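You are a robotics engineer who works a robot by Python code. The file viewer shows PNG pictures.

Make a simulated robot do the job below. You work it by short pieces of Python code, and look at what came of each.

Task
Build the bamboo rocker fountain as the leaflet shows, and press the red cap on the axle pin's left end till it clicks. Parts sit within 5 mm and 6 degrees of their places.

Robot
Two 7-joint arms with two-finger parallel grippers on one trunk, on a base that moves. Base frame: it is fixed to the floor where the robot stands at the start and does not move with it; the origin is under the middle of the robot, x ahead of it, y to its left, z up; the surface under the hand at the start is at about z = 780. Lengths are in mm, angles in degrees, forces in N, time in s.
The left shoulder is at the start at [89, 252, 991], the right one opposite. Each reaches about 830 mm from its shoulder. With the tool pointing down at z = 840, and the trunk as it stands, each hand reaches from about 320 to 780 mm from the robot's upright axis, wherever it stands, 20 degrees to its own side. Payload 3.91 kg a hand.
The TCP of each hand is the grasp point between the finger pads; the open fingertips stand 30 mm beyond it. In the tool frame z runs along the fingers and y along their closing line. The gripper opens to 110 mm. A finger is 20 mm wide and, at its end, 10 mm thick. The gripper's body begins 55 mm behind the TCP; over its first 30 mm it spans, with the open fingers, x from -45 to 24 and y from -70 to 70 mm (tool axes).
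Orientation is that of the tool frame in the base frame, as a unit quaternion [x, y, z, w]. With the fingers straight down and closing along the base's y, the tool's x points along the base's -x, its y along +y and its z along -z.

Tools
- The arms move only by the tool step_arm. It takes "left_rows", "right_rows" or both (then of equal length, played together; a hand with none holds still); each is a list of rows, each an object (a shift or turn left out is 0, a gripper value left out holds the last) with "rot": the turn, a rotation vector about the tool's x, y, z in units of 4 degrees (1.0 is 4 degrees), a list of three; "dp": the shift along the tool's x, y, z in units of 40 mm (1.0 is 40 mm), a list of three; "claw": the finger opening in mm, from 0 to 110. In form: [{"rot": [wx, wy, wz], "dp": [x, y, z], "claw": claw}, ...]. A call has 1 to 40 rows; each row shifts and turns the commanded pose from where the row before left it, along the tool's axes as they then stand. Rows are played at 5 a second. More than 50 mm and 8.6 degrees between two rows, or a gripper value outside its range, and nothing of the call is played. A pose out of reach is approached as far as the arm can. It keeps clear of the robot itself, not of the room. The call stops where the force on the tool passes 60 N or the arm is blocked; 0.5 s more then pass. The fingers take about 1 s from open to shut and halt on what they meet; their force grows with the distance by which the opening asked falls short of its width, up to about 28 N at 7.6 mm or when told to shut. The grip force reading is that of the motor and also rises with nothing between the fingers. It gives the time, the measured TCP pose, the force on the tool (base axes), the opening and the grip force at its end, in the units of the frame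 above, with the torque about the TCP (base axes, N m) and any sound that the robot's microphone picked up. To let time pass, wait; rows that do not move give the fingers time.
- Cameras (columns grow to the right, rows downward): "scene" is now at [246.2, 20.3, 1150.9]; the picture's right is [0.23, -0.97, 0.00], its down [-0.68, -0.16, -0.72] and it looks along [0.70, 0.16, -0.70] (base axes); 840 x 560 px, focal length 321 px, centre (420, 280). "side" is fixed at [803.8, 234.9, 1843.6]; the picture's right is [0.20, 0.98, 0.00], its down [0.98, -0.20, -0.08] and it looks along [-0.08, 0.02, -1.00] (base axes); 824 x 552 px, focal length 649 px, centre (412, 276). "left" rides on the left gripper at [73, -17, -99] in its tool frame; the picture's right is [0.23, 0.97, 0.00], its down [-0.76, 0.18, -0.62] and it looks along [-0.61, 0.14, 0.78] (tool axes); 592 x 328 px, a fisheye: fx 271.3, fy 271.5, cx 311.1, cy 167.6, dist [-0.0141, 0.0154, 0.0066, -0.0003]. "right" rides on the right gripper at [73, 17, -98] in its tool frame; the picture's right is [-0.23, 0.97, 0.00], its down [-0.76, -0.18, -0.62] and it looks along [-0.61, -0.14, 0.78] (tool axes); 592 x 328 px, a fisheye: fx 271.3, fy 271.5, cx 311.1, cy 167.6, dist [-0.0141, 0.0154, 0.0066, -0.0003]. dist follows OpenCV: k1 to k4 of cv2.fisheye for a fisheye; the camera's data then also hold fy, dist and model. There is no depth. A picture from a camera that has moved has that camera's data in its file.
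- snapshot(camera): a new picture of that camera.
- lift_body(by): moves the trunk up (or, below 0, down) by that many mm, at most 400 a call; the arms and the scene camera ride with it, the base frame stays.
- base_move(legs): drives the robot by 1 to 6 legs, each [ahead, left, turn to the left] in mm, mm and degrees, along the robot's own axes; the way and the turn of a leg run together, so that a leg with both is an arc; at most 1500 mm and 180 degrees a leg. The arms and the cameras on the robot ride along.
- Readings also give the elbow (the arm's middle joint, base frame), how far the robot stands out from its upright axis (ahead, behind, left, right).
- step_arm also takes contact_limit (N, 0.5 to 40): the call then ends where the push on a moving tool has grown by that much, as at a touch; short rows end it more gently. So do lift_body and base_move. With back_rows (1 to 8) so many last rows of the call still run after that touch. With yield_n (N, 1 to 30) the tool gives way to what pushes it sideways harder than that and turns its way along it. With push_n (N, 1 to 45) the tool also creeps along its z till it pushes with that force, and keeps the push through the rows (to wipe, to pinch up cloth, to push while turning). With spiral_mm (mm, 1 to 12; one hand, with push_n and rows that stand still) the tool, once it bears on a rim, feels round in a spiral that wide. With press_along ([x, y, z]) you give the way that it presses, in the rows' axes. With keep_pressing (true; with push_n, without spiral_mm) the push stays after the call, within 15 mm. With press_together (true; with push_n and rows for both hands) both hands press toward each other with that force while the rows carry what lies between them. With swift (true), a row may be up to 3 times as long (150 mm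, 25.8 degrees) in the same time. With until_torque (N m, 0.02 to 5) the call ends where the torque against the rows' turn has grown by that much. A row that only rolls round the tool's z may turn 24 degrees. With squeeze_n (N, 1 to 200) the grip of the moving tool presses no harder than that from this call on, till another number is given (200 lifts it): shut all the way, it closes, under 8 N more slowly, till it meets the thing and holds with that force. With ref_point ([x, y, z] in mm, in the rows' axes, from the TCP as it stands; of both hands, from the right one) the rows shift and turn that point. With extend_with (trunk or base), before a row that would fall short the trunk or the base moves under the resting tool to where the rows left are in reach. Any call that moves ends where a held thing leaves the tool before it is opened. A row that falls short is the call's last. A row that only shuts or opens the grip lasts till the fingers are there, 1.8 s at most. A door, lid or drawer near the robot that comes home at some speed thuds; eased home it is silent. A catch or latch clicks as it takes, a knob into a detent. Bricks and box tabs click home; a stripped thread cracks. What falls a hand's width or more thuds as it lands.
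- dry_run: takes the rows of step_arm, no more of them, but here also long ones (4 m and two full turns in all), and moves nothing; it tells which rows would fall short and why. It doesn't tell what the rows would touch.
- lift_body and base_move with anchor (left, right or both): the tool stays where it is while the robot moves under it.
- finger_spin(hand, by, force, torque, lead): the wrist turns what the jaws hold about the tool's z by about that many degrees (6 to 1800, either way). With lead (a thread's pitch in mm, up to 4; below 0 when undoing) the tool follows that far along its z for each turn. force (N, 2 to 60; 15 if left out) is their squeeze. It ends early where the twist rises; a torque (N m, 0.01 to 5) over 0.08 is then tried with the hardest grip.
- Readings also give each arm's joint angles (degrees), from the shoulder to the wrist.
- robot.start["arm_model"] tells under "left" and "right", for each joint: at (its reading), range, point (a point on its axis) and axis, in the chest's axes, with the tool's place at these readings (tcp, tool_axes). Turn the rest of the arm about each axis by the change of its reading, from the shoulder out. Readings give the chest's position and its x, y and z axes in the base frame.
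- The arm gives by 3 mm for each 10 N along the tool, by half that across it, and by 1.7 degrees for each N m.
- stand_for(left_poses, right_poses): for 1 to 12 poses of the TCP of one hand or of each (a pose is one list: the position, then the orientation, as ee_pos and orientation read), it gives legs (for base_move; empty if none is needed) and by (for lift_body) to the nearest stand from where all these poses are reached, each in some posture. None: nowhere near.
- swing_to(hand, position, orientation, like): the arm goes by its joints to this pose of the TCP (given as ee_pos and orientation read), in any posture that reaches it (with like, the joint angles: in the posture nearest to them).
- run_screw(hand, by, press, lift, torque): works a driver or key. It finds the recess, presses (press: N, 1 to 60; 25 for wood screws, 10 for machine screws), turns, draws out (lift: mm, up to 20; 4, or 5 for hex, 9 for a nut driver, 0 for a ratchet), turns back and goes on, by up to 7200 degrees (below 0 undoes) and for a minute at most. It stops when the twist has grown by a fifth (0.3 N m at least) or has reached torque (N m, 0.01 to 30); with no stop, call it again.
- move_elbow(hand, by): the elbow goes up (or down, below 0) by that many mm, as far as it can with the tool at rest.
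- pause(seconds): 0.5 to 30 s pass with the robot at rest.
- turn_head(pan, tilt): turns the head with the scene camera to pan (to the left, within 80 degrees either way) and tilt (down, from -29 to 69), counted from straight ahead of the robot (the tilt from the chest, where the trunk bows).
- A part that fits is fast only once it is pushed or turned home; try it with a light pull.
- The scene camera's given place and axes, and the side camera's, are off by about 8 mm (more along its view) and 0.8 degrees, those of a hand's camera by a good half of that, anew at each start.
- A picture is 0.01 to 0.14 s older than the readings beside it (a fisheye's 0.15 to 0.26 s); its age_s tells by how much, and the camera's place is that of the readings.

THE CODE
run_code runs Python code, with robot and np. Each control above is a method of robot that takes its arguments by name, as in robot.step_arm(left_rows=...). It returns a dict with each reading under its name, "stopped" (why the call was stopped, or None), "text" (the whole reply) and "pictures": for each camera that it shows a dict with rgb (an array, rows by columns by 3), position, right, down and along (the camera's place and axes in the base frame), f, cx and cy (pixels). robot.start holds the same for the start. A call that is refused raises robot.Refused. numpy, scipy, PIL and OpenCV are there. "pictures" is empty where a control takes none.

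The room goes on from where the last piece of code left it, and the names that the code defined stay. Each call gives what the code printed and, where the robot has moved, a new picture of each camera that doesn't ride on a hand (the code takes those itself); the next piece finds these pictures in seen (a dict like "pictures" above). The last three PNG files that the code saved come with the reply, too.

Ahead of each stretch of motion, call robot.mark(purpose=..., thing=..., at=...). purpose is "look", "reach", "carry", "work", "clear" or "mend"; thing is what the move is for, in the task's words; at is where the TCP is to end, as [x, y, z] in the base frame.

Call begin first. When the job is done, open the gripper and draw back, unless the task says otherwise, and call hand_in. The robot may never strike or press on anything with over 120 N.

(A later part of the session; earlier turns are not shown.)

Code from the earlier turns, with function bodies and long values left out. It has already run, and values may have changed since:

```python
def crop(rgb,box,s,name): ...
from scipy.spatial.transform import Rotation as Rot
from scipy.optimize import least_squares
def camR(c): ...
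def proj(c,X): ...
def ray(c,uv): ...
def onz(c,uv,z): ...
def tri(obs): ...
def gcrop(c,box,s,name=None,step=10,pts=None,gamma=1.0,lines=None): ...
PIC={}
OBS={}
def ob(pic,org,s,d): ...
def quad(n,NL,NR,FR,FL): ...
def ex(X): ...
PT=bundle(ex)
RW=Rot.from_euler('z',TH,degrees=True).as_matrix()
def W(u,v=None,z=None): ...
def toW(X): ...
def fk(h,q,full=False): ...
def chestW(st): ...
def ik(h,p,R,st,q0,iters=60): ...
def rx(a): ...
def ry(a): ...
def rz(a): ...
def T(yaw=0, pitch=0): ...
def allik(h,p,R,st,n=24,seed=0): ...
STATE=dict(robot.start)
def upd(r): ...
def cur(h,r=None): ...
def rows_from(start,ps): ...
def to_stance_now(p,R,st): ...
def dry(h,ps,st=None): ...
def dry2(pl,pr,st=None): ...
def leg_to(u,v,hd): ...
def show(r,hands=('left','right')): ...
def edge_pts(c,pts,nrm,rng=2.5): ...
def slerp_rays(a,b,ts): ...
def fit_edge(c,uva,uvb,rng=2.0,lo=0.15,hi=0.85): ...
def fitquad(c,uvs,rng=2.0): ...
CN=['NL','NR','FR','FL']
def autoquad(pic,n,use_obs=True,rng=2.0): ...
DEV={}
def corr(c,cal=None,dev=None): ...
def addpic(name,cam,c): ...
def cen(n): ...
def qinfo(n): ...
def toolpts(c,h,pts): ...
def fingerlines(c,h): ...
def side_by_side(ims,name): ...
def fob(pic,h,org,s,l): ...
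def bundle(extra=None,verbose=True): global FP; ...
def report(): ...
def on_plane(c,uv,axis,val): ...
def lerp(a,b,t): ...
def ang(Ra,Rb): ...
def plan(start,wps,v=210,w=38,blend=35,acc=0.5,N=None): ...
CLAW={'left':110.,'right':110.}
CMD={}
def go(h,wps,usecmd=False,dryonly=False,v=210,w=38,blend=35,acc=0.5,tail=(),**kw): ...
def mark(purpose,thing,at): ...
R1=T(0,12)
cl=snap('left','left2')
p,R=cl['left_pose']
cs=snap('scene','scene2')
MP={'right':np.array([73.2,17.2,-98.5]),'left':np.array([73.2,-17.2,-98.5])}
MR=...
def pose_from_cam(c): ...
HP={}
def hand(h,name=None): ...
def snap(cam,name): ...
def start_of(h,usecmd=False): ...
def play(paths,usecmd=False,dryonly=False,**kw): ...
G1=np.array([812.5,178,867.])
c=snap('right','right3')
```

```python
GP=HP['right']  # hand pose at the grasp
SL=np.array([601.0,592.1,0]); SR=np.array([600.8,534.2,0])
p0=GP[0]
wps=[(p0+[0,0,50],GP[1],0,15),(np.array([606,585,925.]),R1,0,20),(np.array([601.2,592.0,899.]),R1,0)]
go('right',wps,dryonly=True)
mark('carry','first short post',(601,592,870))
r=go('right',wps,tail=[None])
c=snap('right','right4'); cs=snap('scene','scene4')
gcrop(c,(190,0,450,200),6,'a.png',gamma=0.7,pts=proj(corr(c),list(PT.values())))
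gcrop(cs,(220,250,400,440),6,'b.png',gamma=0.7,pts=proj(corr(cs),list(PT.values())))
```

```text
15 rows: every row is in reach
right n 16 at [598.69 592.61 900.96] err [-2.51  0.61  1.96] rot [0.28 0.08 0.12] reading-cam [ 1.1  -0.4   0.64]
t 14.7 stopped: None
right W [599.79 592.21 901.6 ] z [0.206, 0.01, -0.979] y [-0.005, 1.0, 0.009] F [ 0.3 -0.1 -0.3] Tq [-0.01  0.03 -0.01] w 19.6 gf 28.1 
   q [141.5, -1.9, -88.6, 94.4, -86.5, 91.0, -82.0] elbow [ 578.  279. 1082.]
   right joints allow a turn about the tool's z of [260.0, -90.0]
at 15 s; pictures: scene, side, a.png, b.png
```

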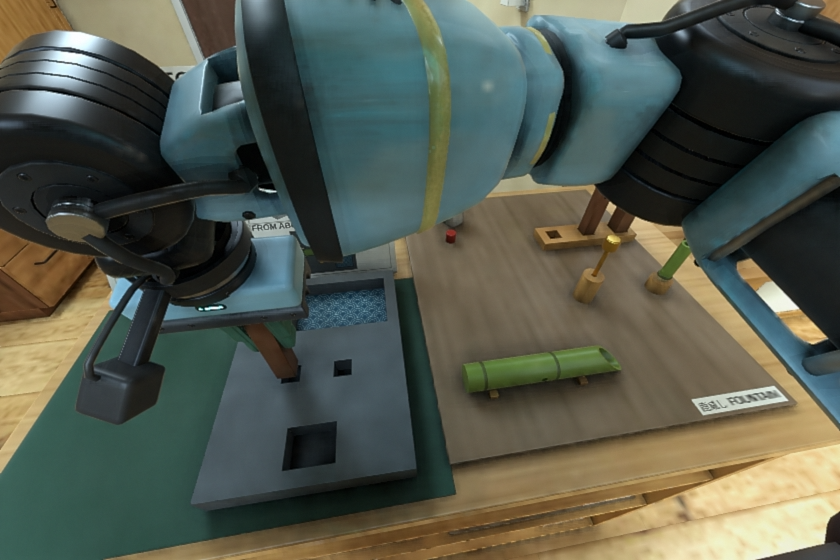

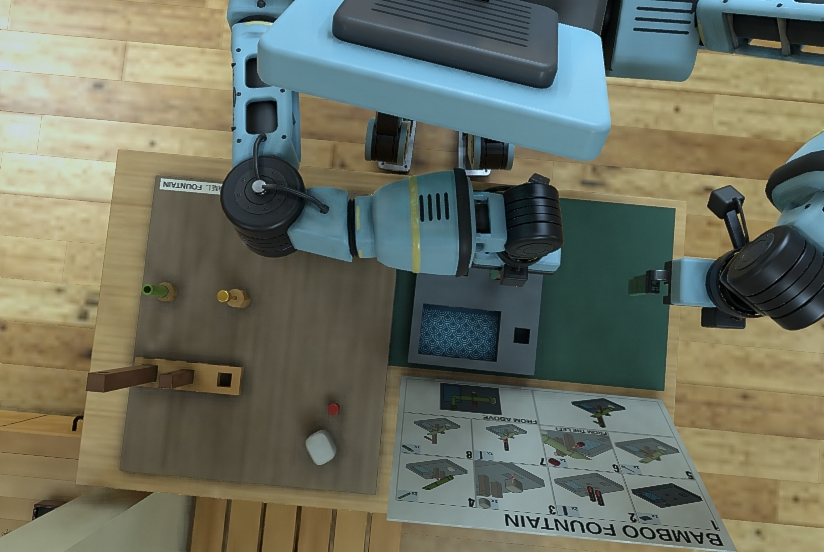

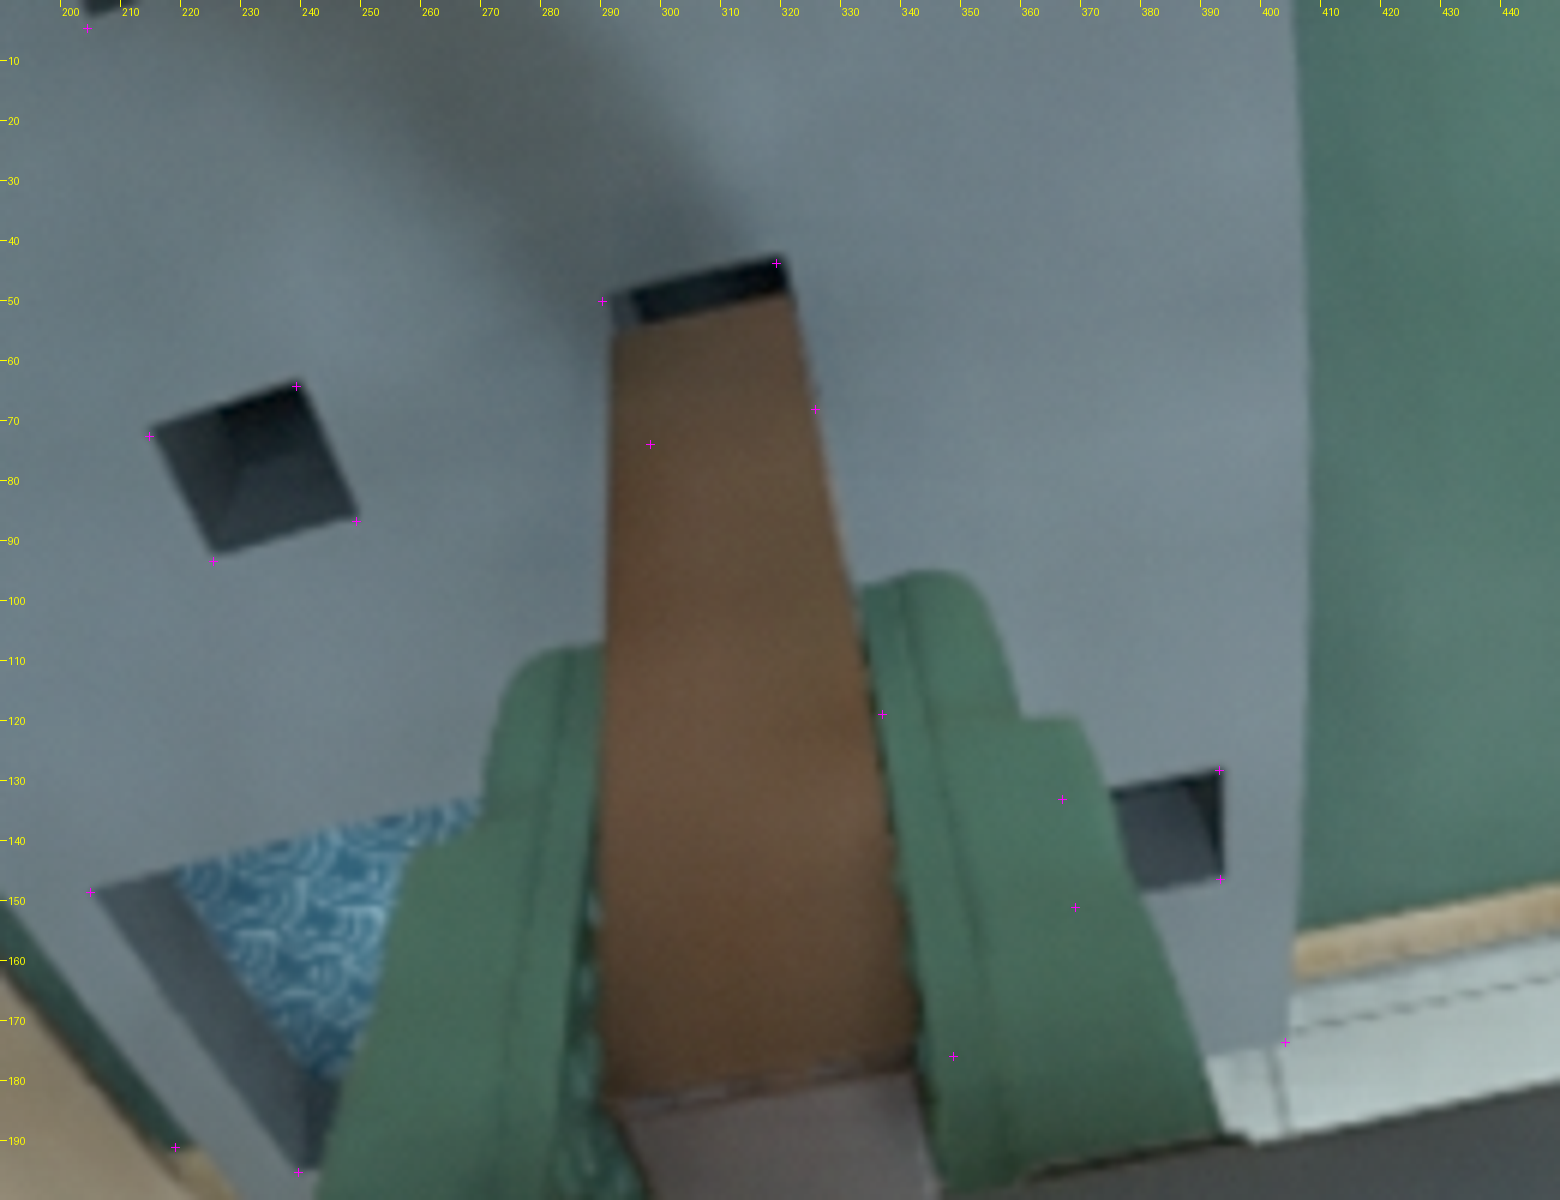

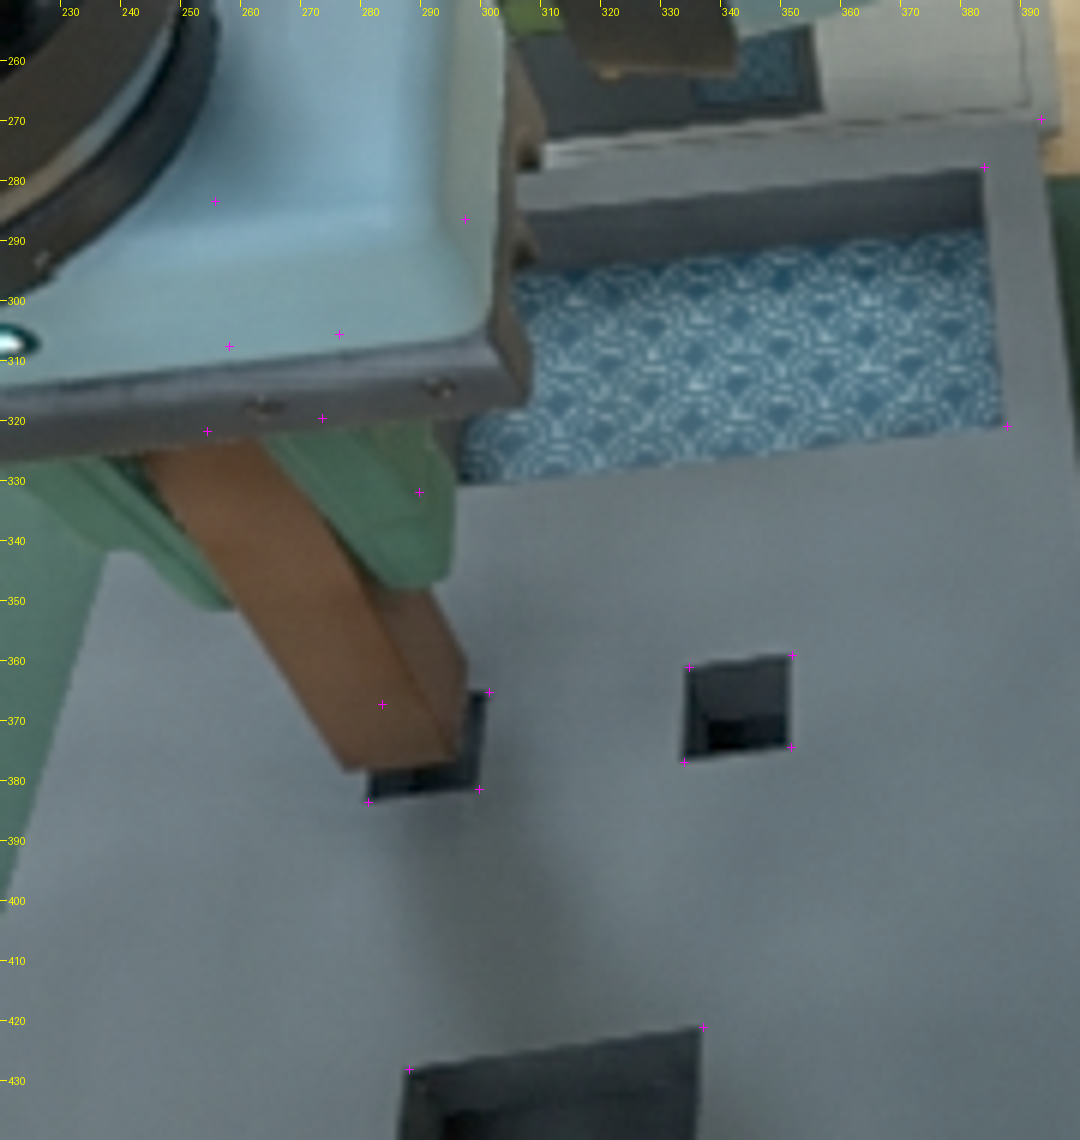

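```python
autoquad('right4','sr')
ob('right4',(190,0),6,{'slNR':(607,293),'slNL':(786,253),'pondNR':(92,890),'stNL':(1224,766),'stFL':(1224,877),'hNR':(613,337),'hNL':(792,293)})
autoquad('scene4','sr'); autoquad('scene4','pk')
ob('scene4',(220,250),6,{'slNL':(366,803),'slNR':(478,790),'slFR':(488,688),'pondFR':(983,167),'pondNR':(1005,426),'hNL':(344,772),'hNR':(453,760)})
bundle(ex)
for n in ['sl','sr','base']: qinfo(n)
print(toW(PT['hNL']),toW(PT['hNR']),DEV['right4'],DEV['scene4'])
print(toW(PT['slNL']),toW(PT['slNR']))
print(on_plane(corr(PIC['scene4']),(220+468/6,250+662/6),2,toW(PT['hNR'])[2]))
```

```text
right4 sr [[0.8, -1.3], [-0.2, -1.5], [0.0, -0.4], [0.7, -1.0]]
scene4 sr [[-0.4, -0.2], [-0.3, -0.1], [-0.2, -0.5], [-0.6, -0.0]]
scene4 pk [[-0.6, 0.1], [-0.7, -0.0], [-0.2, -0.2], [-0.5, -0.1]]
rms 0.6617157557860484 FP [-0.16  0.6  -0.09] fres [-0.5 -0.4 -0.3 -1.2  0.1  0.5  1.  -1.7  1.2 -0.3  0.1  1.  -0.8 -0.4 -0.3  0.5  0.3  0.5  1.3 -0.1  0.9 -0.   0.1  0.5  0.3  1.4 -0.   0.1]
scene [ 0.86  4.57 -0.73  0.28  0.02  0.07] sd [0.65 0.8  0.89 0.1  0.09 0.09]
side [-2.07 -1.91  5.98 -0.19  0.16  0.14] sd [2.21 2.18 1.15 0.12 0.12 0.07]
left [ 2.99 -3.31 -4.73  0.25  0.03  0.04] sd [0.42 0.61 0.96 0.13 0.11 0.09]
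right [-2.61  4.63  5.8   0.03 -0.24  0.28] sd [0.32 0.56 0.85 0.12 0.1  0.08]
sd of slNL [0.65 0.43 0.93]
  big scene0 p2NR [1.1  0.16]
sl [600.68 592.61 810.1 ] size 20.4 x 20.3 yaw 0.65 -0.71
sr [600.52 534.58 810.11] size 20.3 x 20.3 yaw -0.35 -0.44
base [620.72 563.27 810.05] size 269.2 x 199.8 yaw -0.09 -0.13
[590.1  602.65 822.07] [589.82 583.16 822.88] [-0.3   0.25  0.4  -0.03  0.   -0.  ] [ 0.1   0.04  0.02 -0.01  0.01 -0.02]
[590.65 602.71 809.98] [590.28 582.27 810.17]
[609.74 582.85 822.88]
at 15 s; pictures: none, as the robot has not moved
```

```python
p,R=HP['right']; foot=p+[0,0,-78.5]
Rn=rx(-0.28)@rz(-0.2)@R; dR=Rn@R.T
pn=foot+[1.2,-0.3,0]+dR@(p-foot)
mark('carry','first short post',(601,592,866))
r=go('right',[(pn+[0,0,-6],Rn,0,2),(pn+[0,0,-37],Rn,0)],v=24,acc=0.2,contact_limit=8)
print(r['text'][:300])
c=snap('right','right5'); gcrop(c,(190,0,450,200),5,'a.png',gamma=0.7,pts=proj(corr(c),list(PT.values())))
```

```text
right n 9 at [601.2  592.22 869.46] err [ 1.31 -0.47  5.5 ] rot [0.22 0.14 0.07] reading-cam [1.09 0.35 0.04]
t 17.2 stopped: stopped in row 9 (right hand): the force on the tool changed by as much as was asked; the commanded pose now lies on the row's line, as far along as the tool got
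right W [602.29 592.57 869.5 ] z [0.203, 0.003, -0.979] y [0.002, 1.0, 0.003] F [-2.3  1.6  1.6] Tq [0.04 0.14 0.02] w 19.6 gf 28.0 
   q [138.7, -2.0, -91.2, 95.4, -89.3, 88.9, -80.7] elbow [ 581.  281. 1064.]
   right joints allow a turn about the tool's z of [250.0, -90.0]
   stopped in row 9 (right hand) the force on the tool changed by as much as was asked; the commanded pose now lies on the row's line, as far along as the tool got
time: 17.2
left_ee_pos: [829.1, 565.5, 1080.3]
left_orientation: [0.135, 0.991, 0.0, 0.0]
left_wrist_force: [1.1, 0.0, -0.1]
left_ft_torque: [-0.01, 0.04, 0.01]
left_grip_width: 110.0
left_grip_force: 0.0
left_joint angles: [13.2, 138.8, 44.4, 96.0, 135.0, -94.2, 36.5]
left_elbow: [628.6, 790.8, 122
at 17 s; pictures: scene, side, a.png
```

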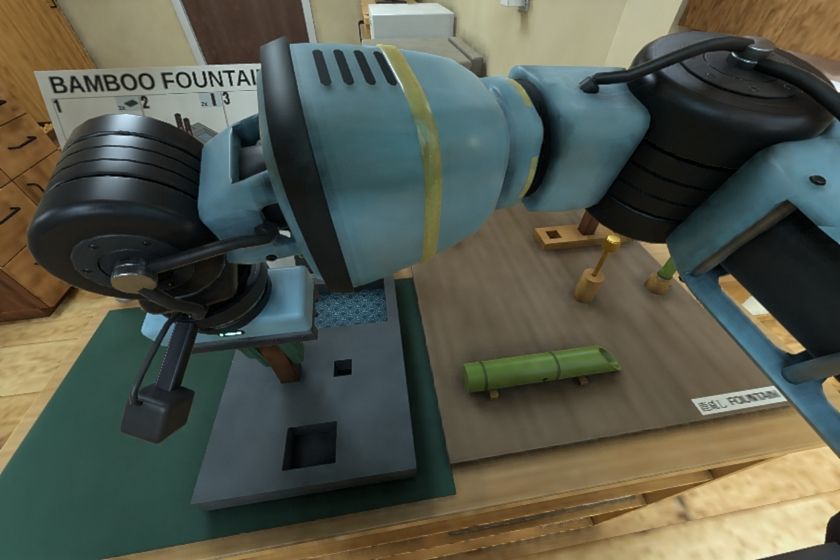

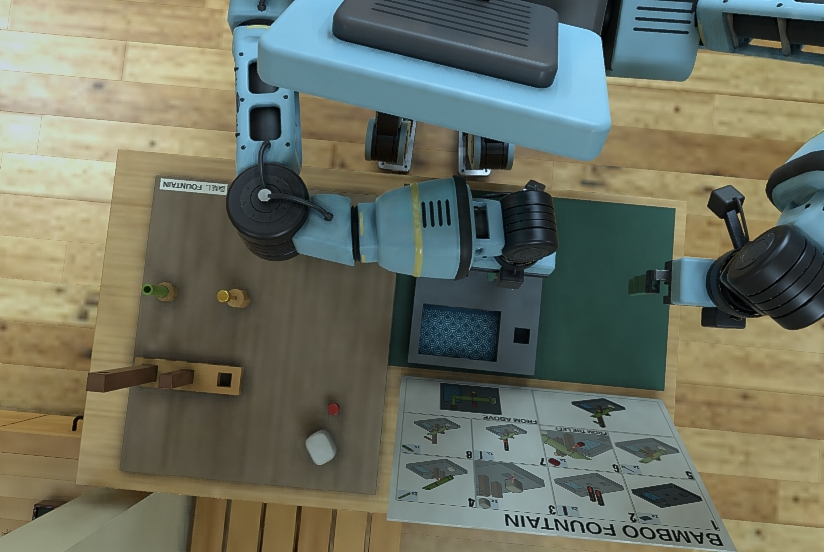

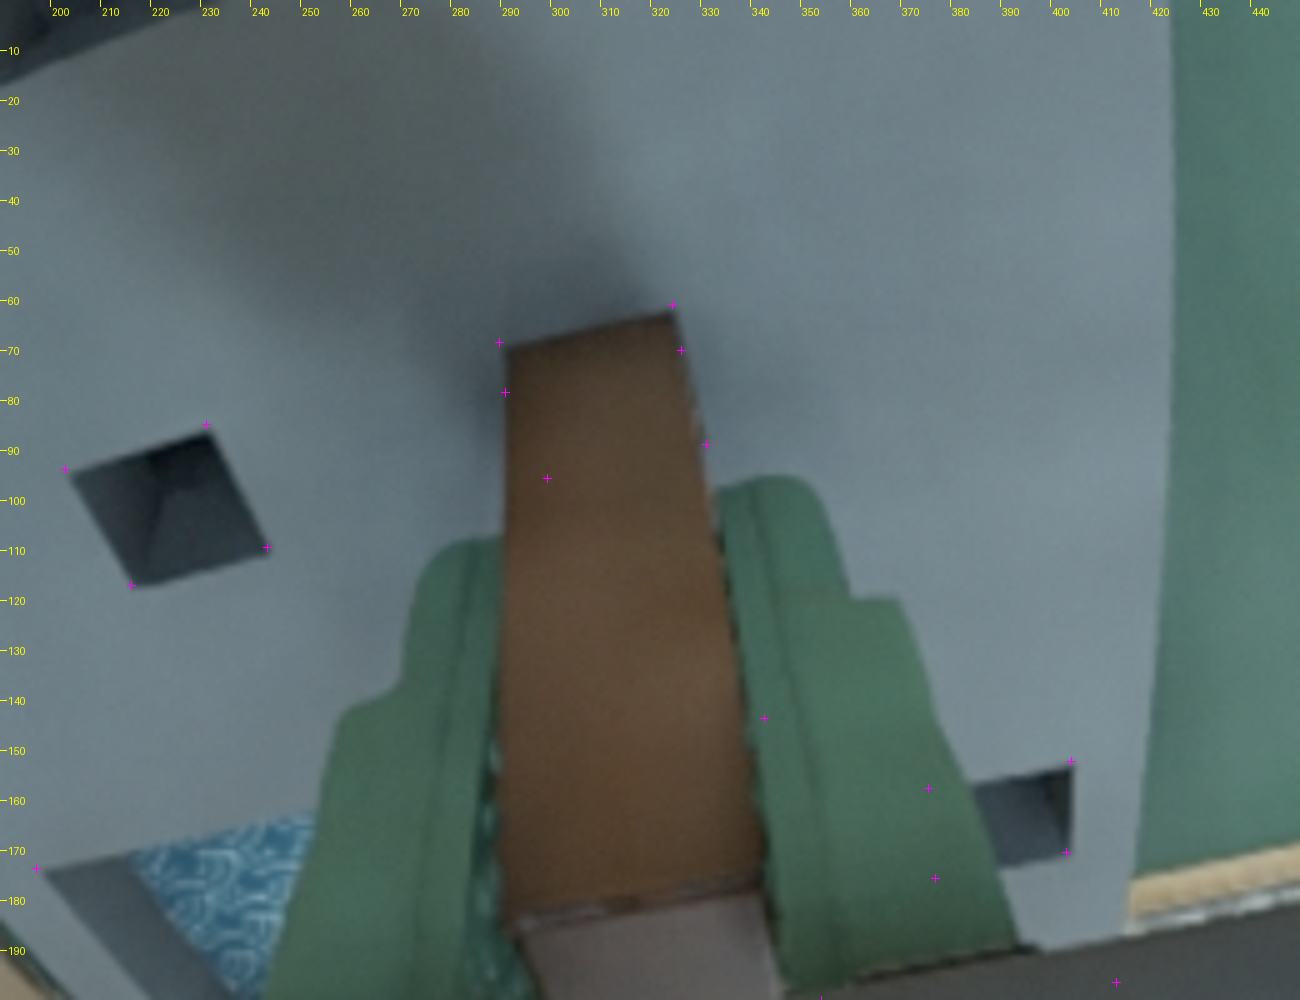

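```python
def refit(pic,obs,sp=1.0,sr=0.15):
    c=PIC[pic]; X=np.array([PT[k] for k in obs]); U=np.array(list(obs.values()))
    f=lambda d: np.concatenate([((proj(corr(c,None,{pic:d}),X)-U)/0.3).ravel(),d/np.repeat((sp,sr),3)])
    s=least_squares(f,np.zeros(6),loss='soft_l1',f_scale=2); DEV[pic]=s.x
    print(pic,'dev W',toW(camR(c)@s.x[:3]),'rot',s.x[3:],'rms px',0.3*np.sqrt(np.mean(s.fun[:-6]**2)))
def picobs(pic): return {k:v for (p,k),v in OBS.items() if p==pic and k in PT}
def true_hand(pic):
    c=PIC[pic]; d=DEV.get(pic,np.zeros(6)); cc=dict(c); R=camR(c); R2=R@Rot.from_rotvec(np.radians(d[3:])).as_matrix()
    cc['position']=np.array(c['position'])+R@d[:3]; cc['right'],cc['down'],cc['along']=R2.T; return pose_from_cam(cc)
autoquad('right5','sr')
ob('right5',(190,0),5,{'pondNR':(42,872),'stNL':(1075,765),'stFL':(1073,856),'slNL':(675,309),'slNR':(504,347)})
refit('right5',picobs('right5')); print(true_hand('right4')[0],true_hand('right5')[0])
cs=snap('scene','scene5'); gcrop(cs,(320,350,370,390),20,'a.png',gamma=0.45)
```

```text
right5 sr [[0.9, 1.2], [0.3, 1.0], [0.9, 1.2], [1.1, 1.2]]
right5 dev W [-0.36  0.08 -0.36] rot [ 0.04 -0.18  0.06] rms px 0.20492320338658396
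[599.12 592.21 900.94] [600.69 591.94 869.02]
at 17 s; pictures: a.png
```

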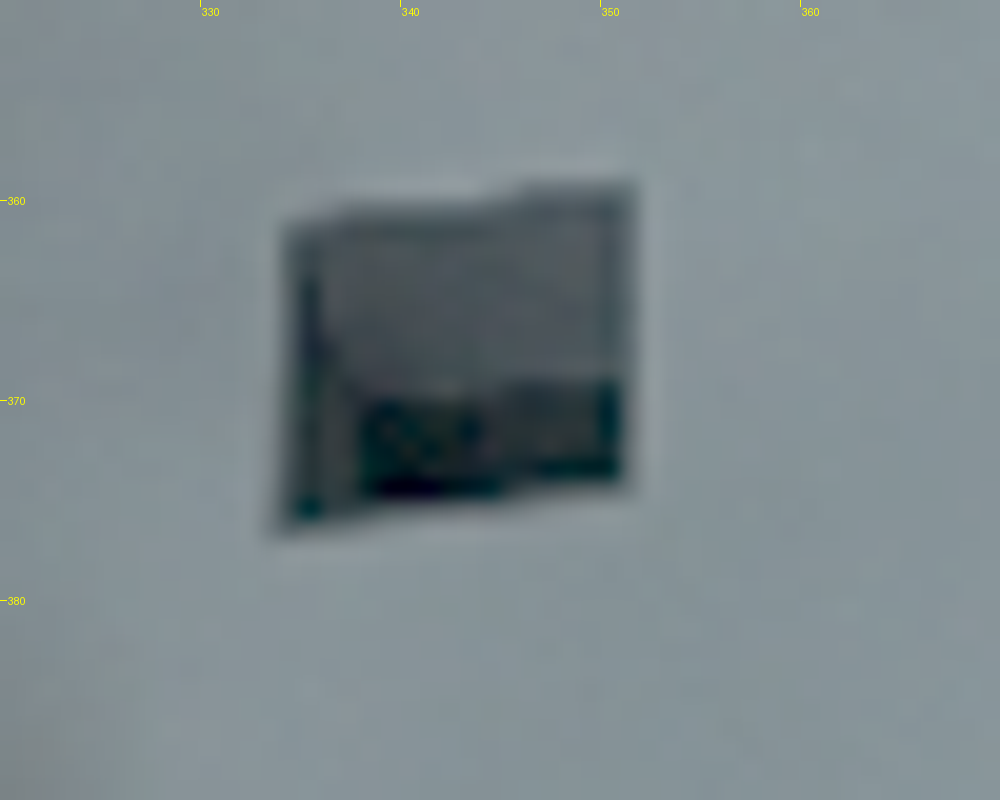

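```python
c5=corr(PIC['right5'])
for k in ('hNR','hNL'): print(on_plane(c5,OBS[('right4',k)],0,590.8))
print(on_plane(c5,(190+504/5,347/5),2,810.1),on_plane(c5,(190+675/5,309/5),2,810.1))
for k in ('hNR','hNL'):
    for p in ('right4','scene4'): OBS.pop((p,k),None)
    PT.pop(k,None)
s5=corr(PIC['scene5']); a=on_plane(s5,(344,360.0),2,810.1); print(a,on_plane(s5,(344.5,369.4),0,a[0]))
```

```text
[590.8  582.87 791.67]
[590.8  602.33 791.17]
[590.28 582.32 810.1 ] [590.5  602.55 810.1 ]
[610.73 533.82 810.1 ] [610.73 536.83 788.61]
at 17 s; pictures: none, as the robot has not moved
```

```python
def push(h,dirW,n,rows=5,**kw):
    hand(h); p0,R=HP[h]; d=R.T@np.array(dirW,float); d/=np.linalg.norm(d)
    r=upd(robot.step_arm(**{h+'_rows':[{'dp':[0,0,0]}]*rows},push_n=n,press_along=d.tolist(),**kw)); hand(h); CMD.pop(h,None)
    print('moved',HP[h][0]-p0,'at',HP[h][0]); show(r,(h,)); return r
mark('work','first short post',(600.8,592.3,867))
r=push('right',(0,0,-1),14,rows=5)
c=snap('right','right6'); gcrop(c,(190,0,450,200),5,'a.png',gamma=0.7,pts=proj(corr(c),list(PT.values())))
```

```text
moved [-1.31  0.03 -0.1 ] at [599.89 592.25 869.36]
t 18.4 stopped: None
right W [602.2  592.54 869.3 ] z [0.206, 0.005, -0.978] y [0.003, 1.0, 0.006] F [-2.5 -0.1 14.2] Tq [-0.02  0.11  0.06] w 19.6 gf 28.4 
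   q [138.6, -2.0, -91.2, 95.4, -89.5, 88.9, -80.6] elbow [ 581.  283. 1062.]
   right joints allow a turn about the tool's z of [250.0, -90.0]
at 18 s; pictures: scene, side, a.png
```

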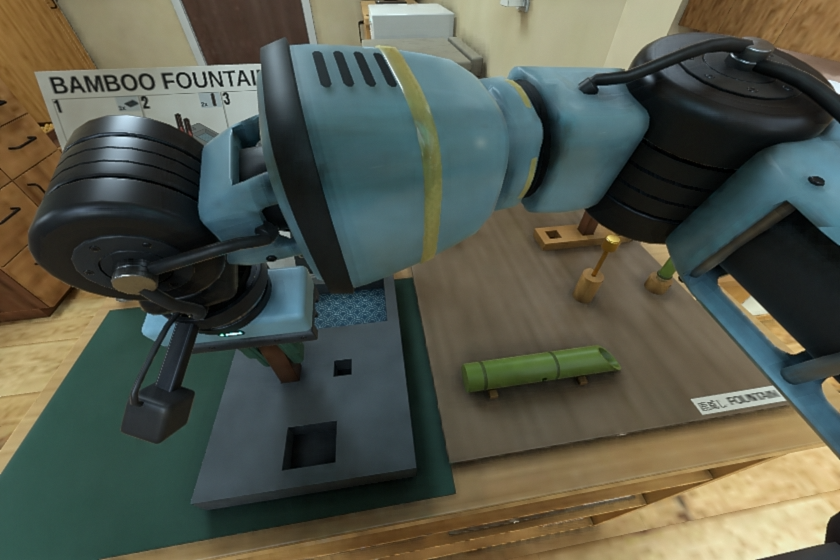

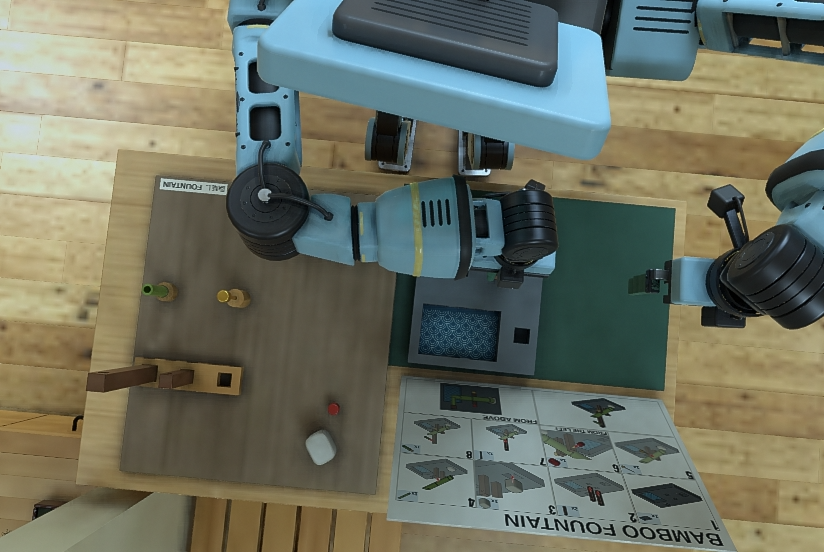

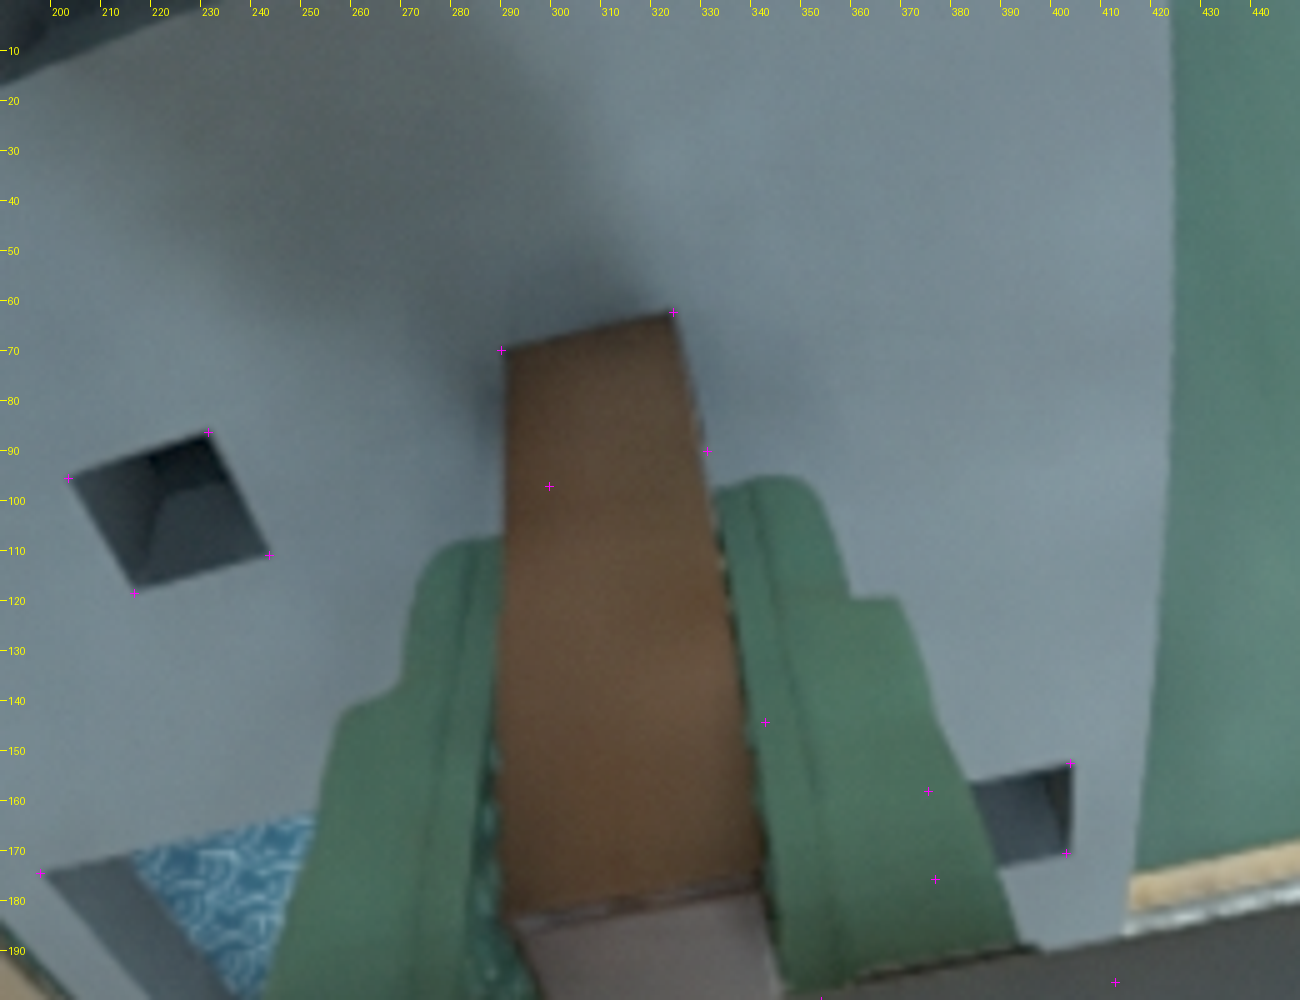

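```python
BS={'right':[np.array([-0.9,-1.6,-0.6]),np.array([-2.6,-0.25,-2.55]),np.array([-1.0,-1.9,0]),np.array([-0.15,-0.13,0.3]),np.array([-1.2,-0.4,-0.4]),np.array([-1.1,0.35,0.2])],'left':[np.array([-1.45,-0.67,0.5]),np.array([-1.2,-0.2,0.0])]}
def hand(h,name=None):
    r=upd(robot.snapshot(camera=h)); c=addpic(name or '_'+h,h,r['pictures'][h]); pc,Rc=pose_from_cam(c); pr,Rr=cur(h)
    d=Rc.T@(pr-pc)
    if np.linalg.norm(d-BS[h][-1])>0.25: BS[h].append(d)
    b=np.sum(BS[h]+[np.array([-1.3,-0.3,-0.3])]*2,0)/(len(BS[h])+2)
    p=pc+0.5*Rc@(d-b); R=Rc@Rot.from_rotvec(0.5*Rot.from_matrix(Rc.T@Rr).as_rotvec()).as_matrix()
    c['position']=RW@(p+R@MP[h]); c['right'],c['down'],c['along']=(RW@R@MR[h]).T
    HP[h]=(p,R); c[h+'_pose']=HP[h]; c[h+'_w']=STATE[h+'_grip_width']; return c
G2=np.array([813.7,117.8,867.]); R2=T(-90,12)
s=start_of('right'); p,R=s[:2]
ps=[(p,R,34.)]+plan((p,R,34.),[(p+[0,0,75],R,42,20),(np.array([790,200,955.]),T(-75,12),46,60),(G2+[0,12,78],R2,46)])+[(G2+[0,12,78],R2,46.)]
play({'right':ps},dryonly=True)
mark('clear','first short post',p+[0,0,70])
r=play({'right':ps[:1]})
mark('reach','second short post',G2)
ps=plan(start_of('right'),[(p+[0,0,75],R,42,20),(np.array([790,200,955.]),T(-75,12),46,60),(G2+[0,12,78],R2,46)]); ps.append(ps[-1])
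r=play({'right':ps})
c=snap('right','right7'); gcrop(c,(170,0,450,200),5.5,'a.png',gamma=0.7,pts=proj(corr(c),list(PT.values())))
```

```text
19 rows: every row is in reach
right n 1 at [601.17 592.58 869.27] err [ 0.73 -0.05  0.24] rot [-0.16  0.35  0.06] reading-cam [ 1.5  -0.21  0.33]
t 19.7 stopped: None
right W [602.67 592.37 869.6 ] z [0.201, 0.002, -0.98] y [0.002, 1.0, 0.003] F [-0.3  0.  -0.2] Tq [-0.01  0.02 -0.04] w 34.8 gf 0.1 
   q [138.6, -2.0, -91.1, 95.3, -89.2, 89.0, -80.8] elbow [ 581.  283. 1062.]
   right joints allow a turn about the tool's z of [250.0, -90.0]
right n 18 at [814.62 130.44 941.27] err [ 0.92  0.64 -3.73] rot [-0.1  -0.16 -0.1 ] reading-cam [ 0.29 -1.46  0.73]
t 23.4 stopped: None
right W [814.91 128.98 942.  ] z [0.002, -0.209, -0.978] y [1.0, -0.002, 0.002] F [0.5 0.5 0.7] Tq [-0.   -0.03 -0.01] w 45.6 gf 0.0 
   q [144.3, 38.3, -97.8, 64.0, -90.0, 104.4, -64.9] elbow [ 533.   57. 1072.]
   right joints allow a turn about the tool's z of [230.0, -100.0]
at 23 s; pictures: scene, side, a.png
```

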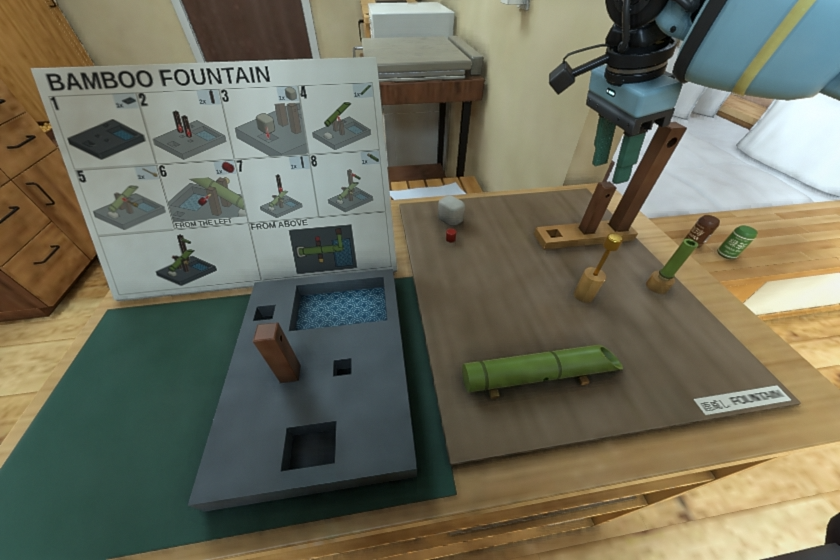

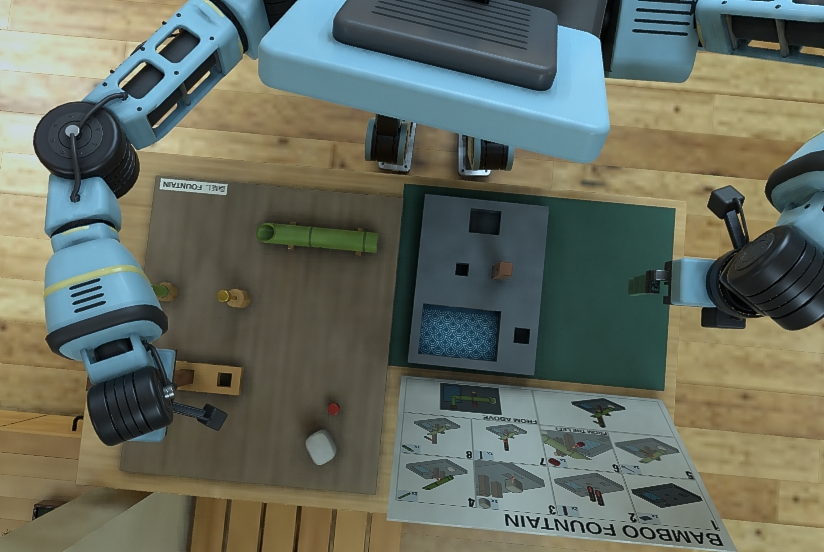

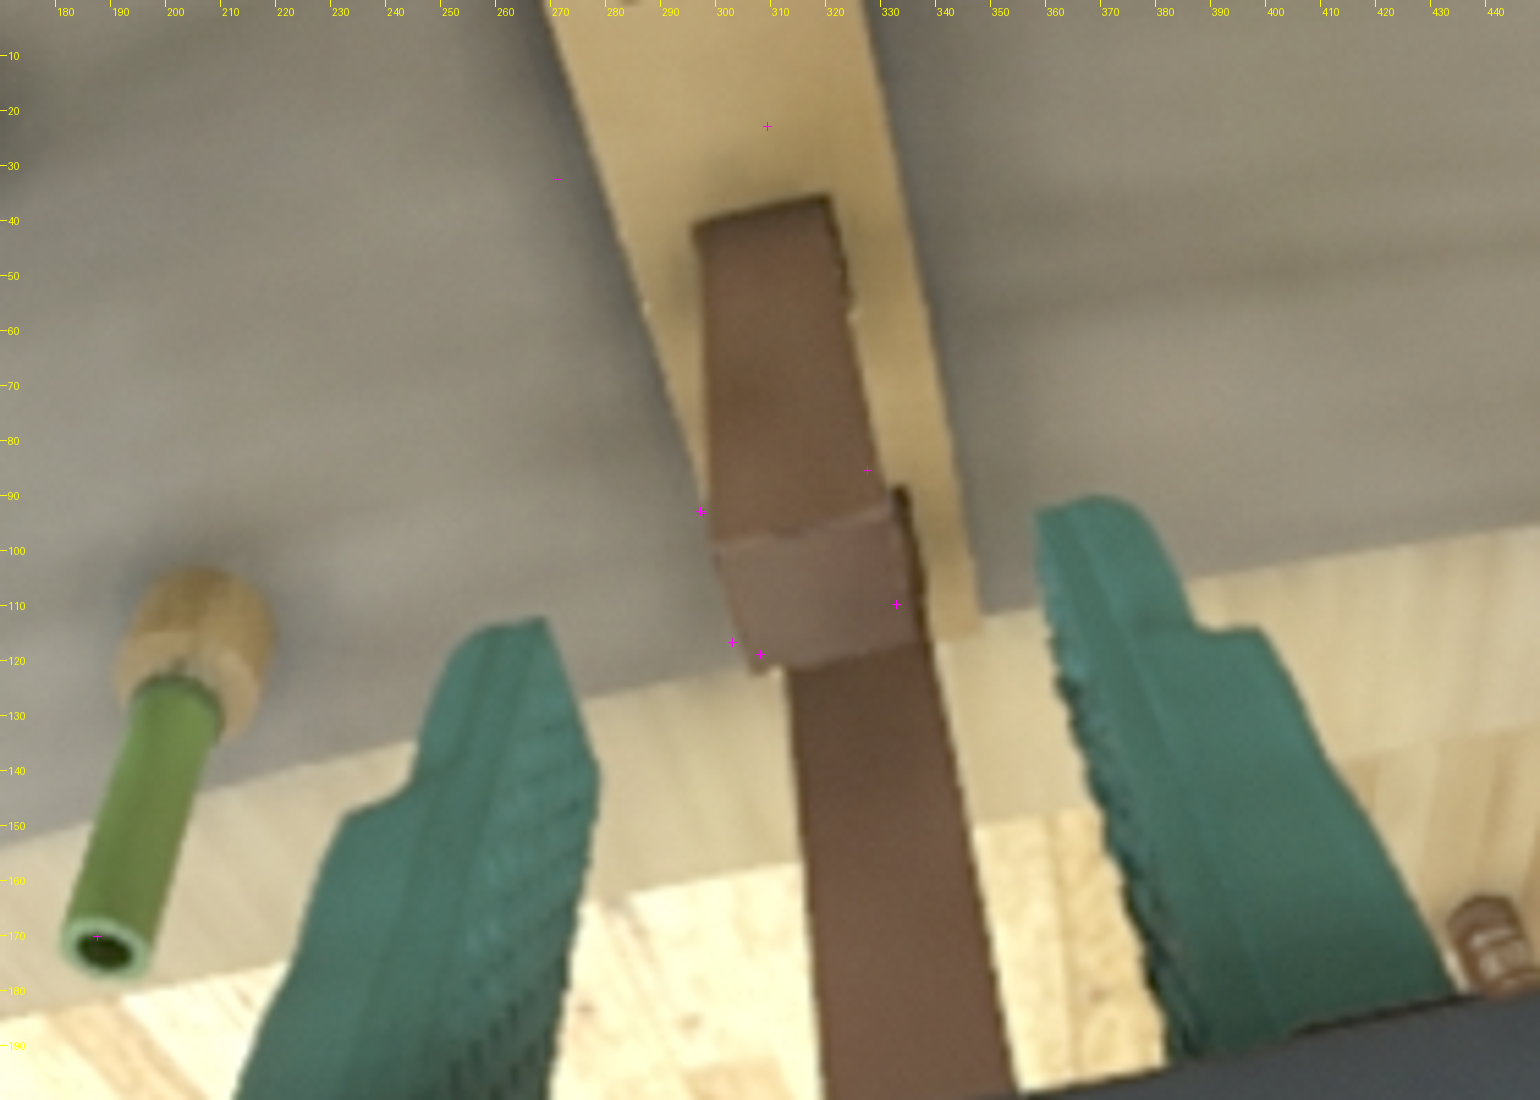

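```python
ob('right7',(170,0),5.5,{**quad('p2',(711,543),(752,674),(921,641),(893,510)),'spoutTop':(105,949)})
ob('right3',(150,0),5,{'p2NR':(72,1027),'p2NL':(241,1010),'p2Hole':(184,893),'rackNL':(976,183),'rackFL':(1030,480)})
for p in ('scene0','scene1','side0'):
    for k in CN: OBS.pop((p,'p2'+k),None)
ob('side0',(80,265),8,quad('p2',(742,883),(637,874),(627,982),(733,990)))
bundle(ex); report(); print({k:v for k,v in DEV.items()}); print(toW([PT['p2'+k] for k in CN]))
```

```text
rms 0.6873409289239575 FP [-0.13  0.62 -0.31] fres [-0.3 -0.6 -0.1 -1.3  0.4  0.8  1.2 -1.3  1.2 -0.4  0.1  1.  -0.7 -0.4 -0.3  0.6  0.1  0.9  1.2  0.2  0.8  0.3  0.2  0.5  0.4  1.5  0.3  0.3]
scene [ 1.11  4.68 -0.95  0.36  0.03  0.04] sd [0.62 0.8  0.85 0.09 0.09 0.08]
side [-1.99 -3.28  4.28 -0.3   0.13  0.12] sd [2.21 2.17 1.09 0.12 0.12 0.06]
left [ 3.09 -3.36 -4.9   0.18 -0.   -0.01] sd [0.41 0.61 0.91 0.13 0.11 0.09]
right [-2.64  4.4   5.52 -0.1  -0.24  0.22] sd [0.3  0.55 0.76 0.11 0.09 0.08]
sd of slNL [0.55 0.37 0.88]
base [621.39 563.15 810.03] size 269.7 x 200.0 yaw -0.04 -0.10
pk [521.32 563.56 810.06] size 38.9 x 49.0 yaw 0.08 -0.21
sl [601.21 592.48 810.07] size 20.6 x 20.3 yaw 0.81 -0.61
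sr [601.12 534.4  810.11] size 20.4 x 20.4 yaw -0.15 -0.64
st [696.52 638.36 810.11] size 24.1 x 24.2 yaw 0.40 -0.29
p1 [813.51 177.44 889.54] size 19.4 x 19.8 yaw -0.42 0.84
p2 [814.94 117.11 889.93] size 19.7 x 20.2 yaw 2.06 -0.62
tall [814.64  57.24 975.01] size 22.9 x 23.3 yaw 0.22 0.51
p1Hole [813.   187.91 877.01]
p2Hole [804.18 117.26 876.05]
tallHole [802.75  56.94 956.46]
pinTop [683.46 186.14 894.43]
pinHold [683.56 186.07 830.46]
spoutTop [684.59  65.98 871.34]
capTop [842.16 354.45 802.91]
stoneTop [900.66 342.68 824.76]
tubeHole [556.97 305.89 803.04]
matNR [466.51 427.82 779.43]
rackNL [791.43 202.28 802.27]
labNL [498.88 139.52 785.51]
{'scene0': array([-0.01, -0.02, -0.06, -0.  , -0.02, -0.01]), 'left0': array([-0.1 , -0.5 , -0.41,  0.07,  0.03,  0.06]), 'right0': array([-0.46,  0.28, -0.06, -0.01, -0.1 ,  0.03]), 'scene1': array([-0.03,  0.08, -0.02,  0.01,  0.02,  0.02]), 'right1': array([ 0.33,  0.44,  0.01, -0.12,  0.05,  0.09]), 'left1': array([ 0.05,  0.05, -0.12, -0.  , -0.03, -0.06]), 'right2': array([-0.47,  0.42, -0.33, -0.03, -0.08, -0.02]), 'right4': array([-0.24,  0.39,  0.67, -0.05,  0.04, -0.01]), 'scene4': array([ 0.04, -0.03,  0.08,  0.01,  0.  , -0.01]), 'right5': array([-0.14, -0.28,  0.32,  0.04, -0.1 ,  0.06]), 'right7': array([-0.73, -2.4 ,  0.19,  0.08, -0.01, -0.17]), 'right3': array([ 0.31, -0.33, -0.38,  0.07,  0.05, -0.04])}
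[[805.28 126.51 889.63]
 [804.97 107.01 888.98]
 [824.7  107.08 888.85]
 [824.83 127.86 892.24]]
at 23 s; pictures: none, as the robot has not moved
```

```python
for k in [k for k in OBS if k[0]=='right7']: OBS.pop(k)
r=upd(robot.pause(seconds=0.5))
c=snap('right','right7'); print(HP['right'][0]); gcrop(c,(170,0,450,200),5.5,'a.png',gamma=0.7,pts=proj(corr(c),list(PT.values())))
cs=snap('scene','scene7'); gcrop(cs,(560,110,700,250),8,'b.png',gamma=0.7,pts=proj(corr(cs),list(PT.values())),lines=fingerlines(cs,'right'))
```

```text
[813.7  130.5  940.98]
at 24 s; pictures: scene, side, a.png, b.png
```

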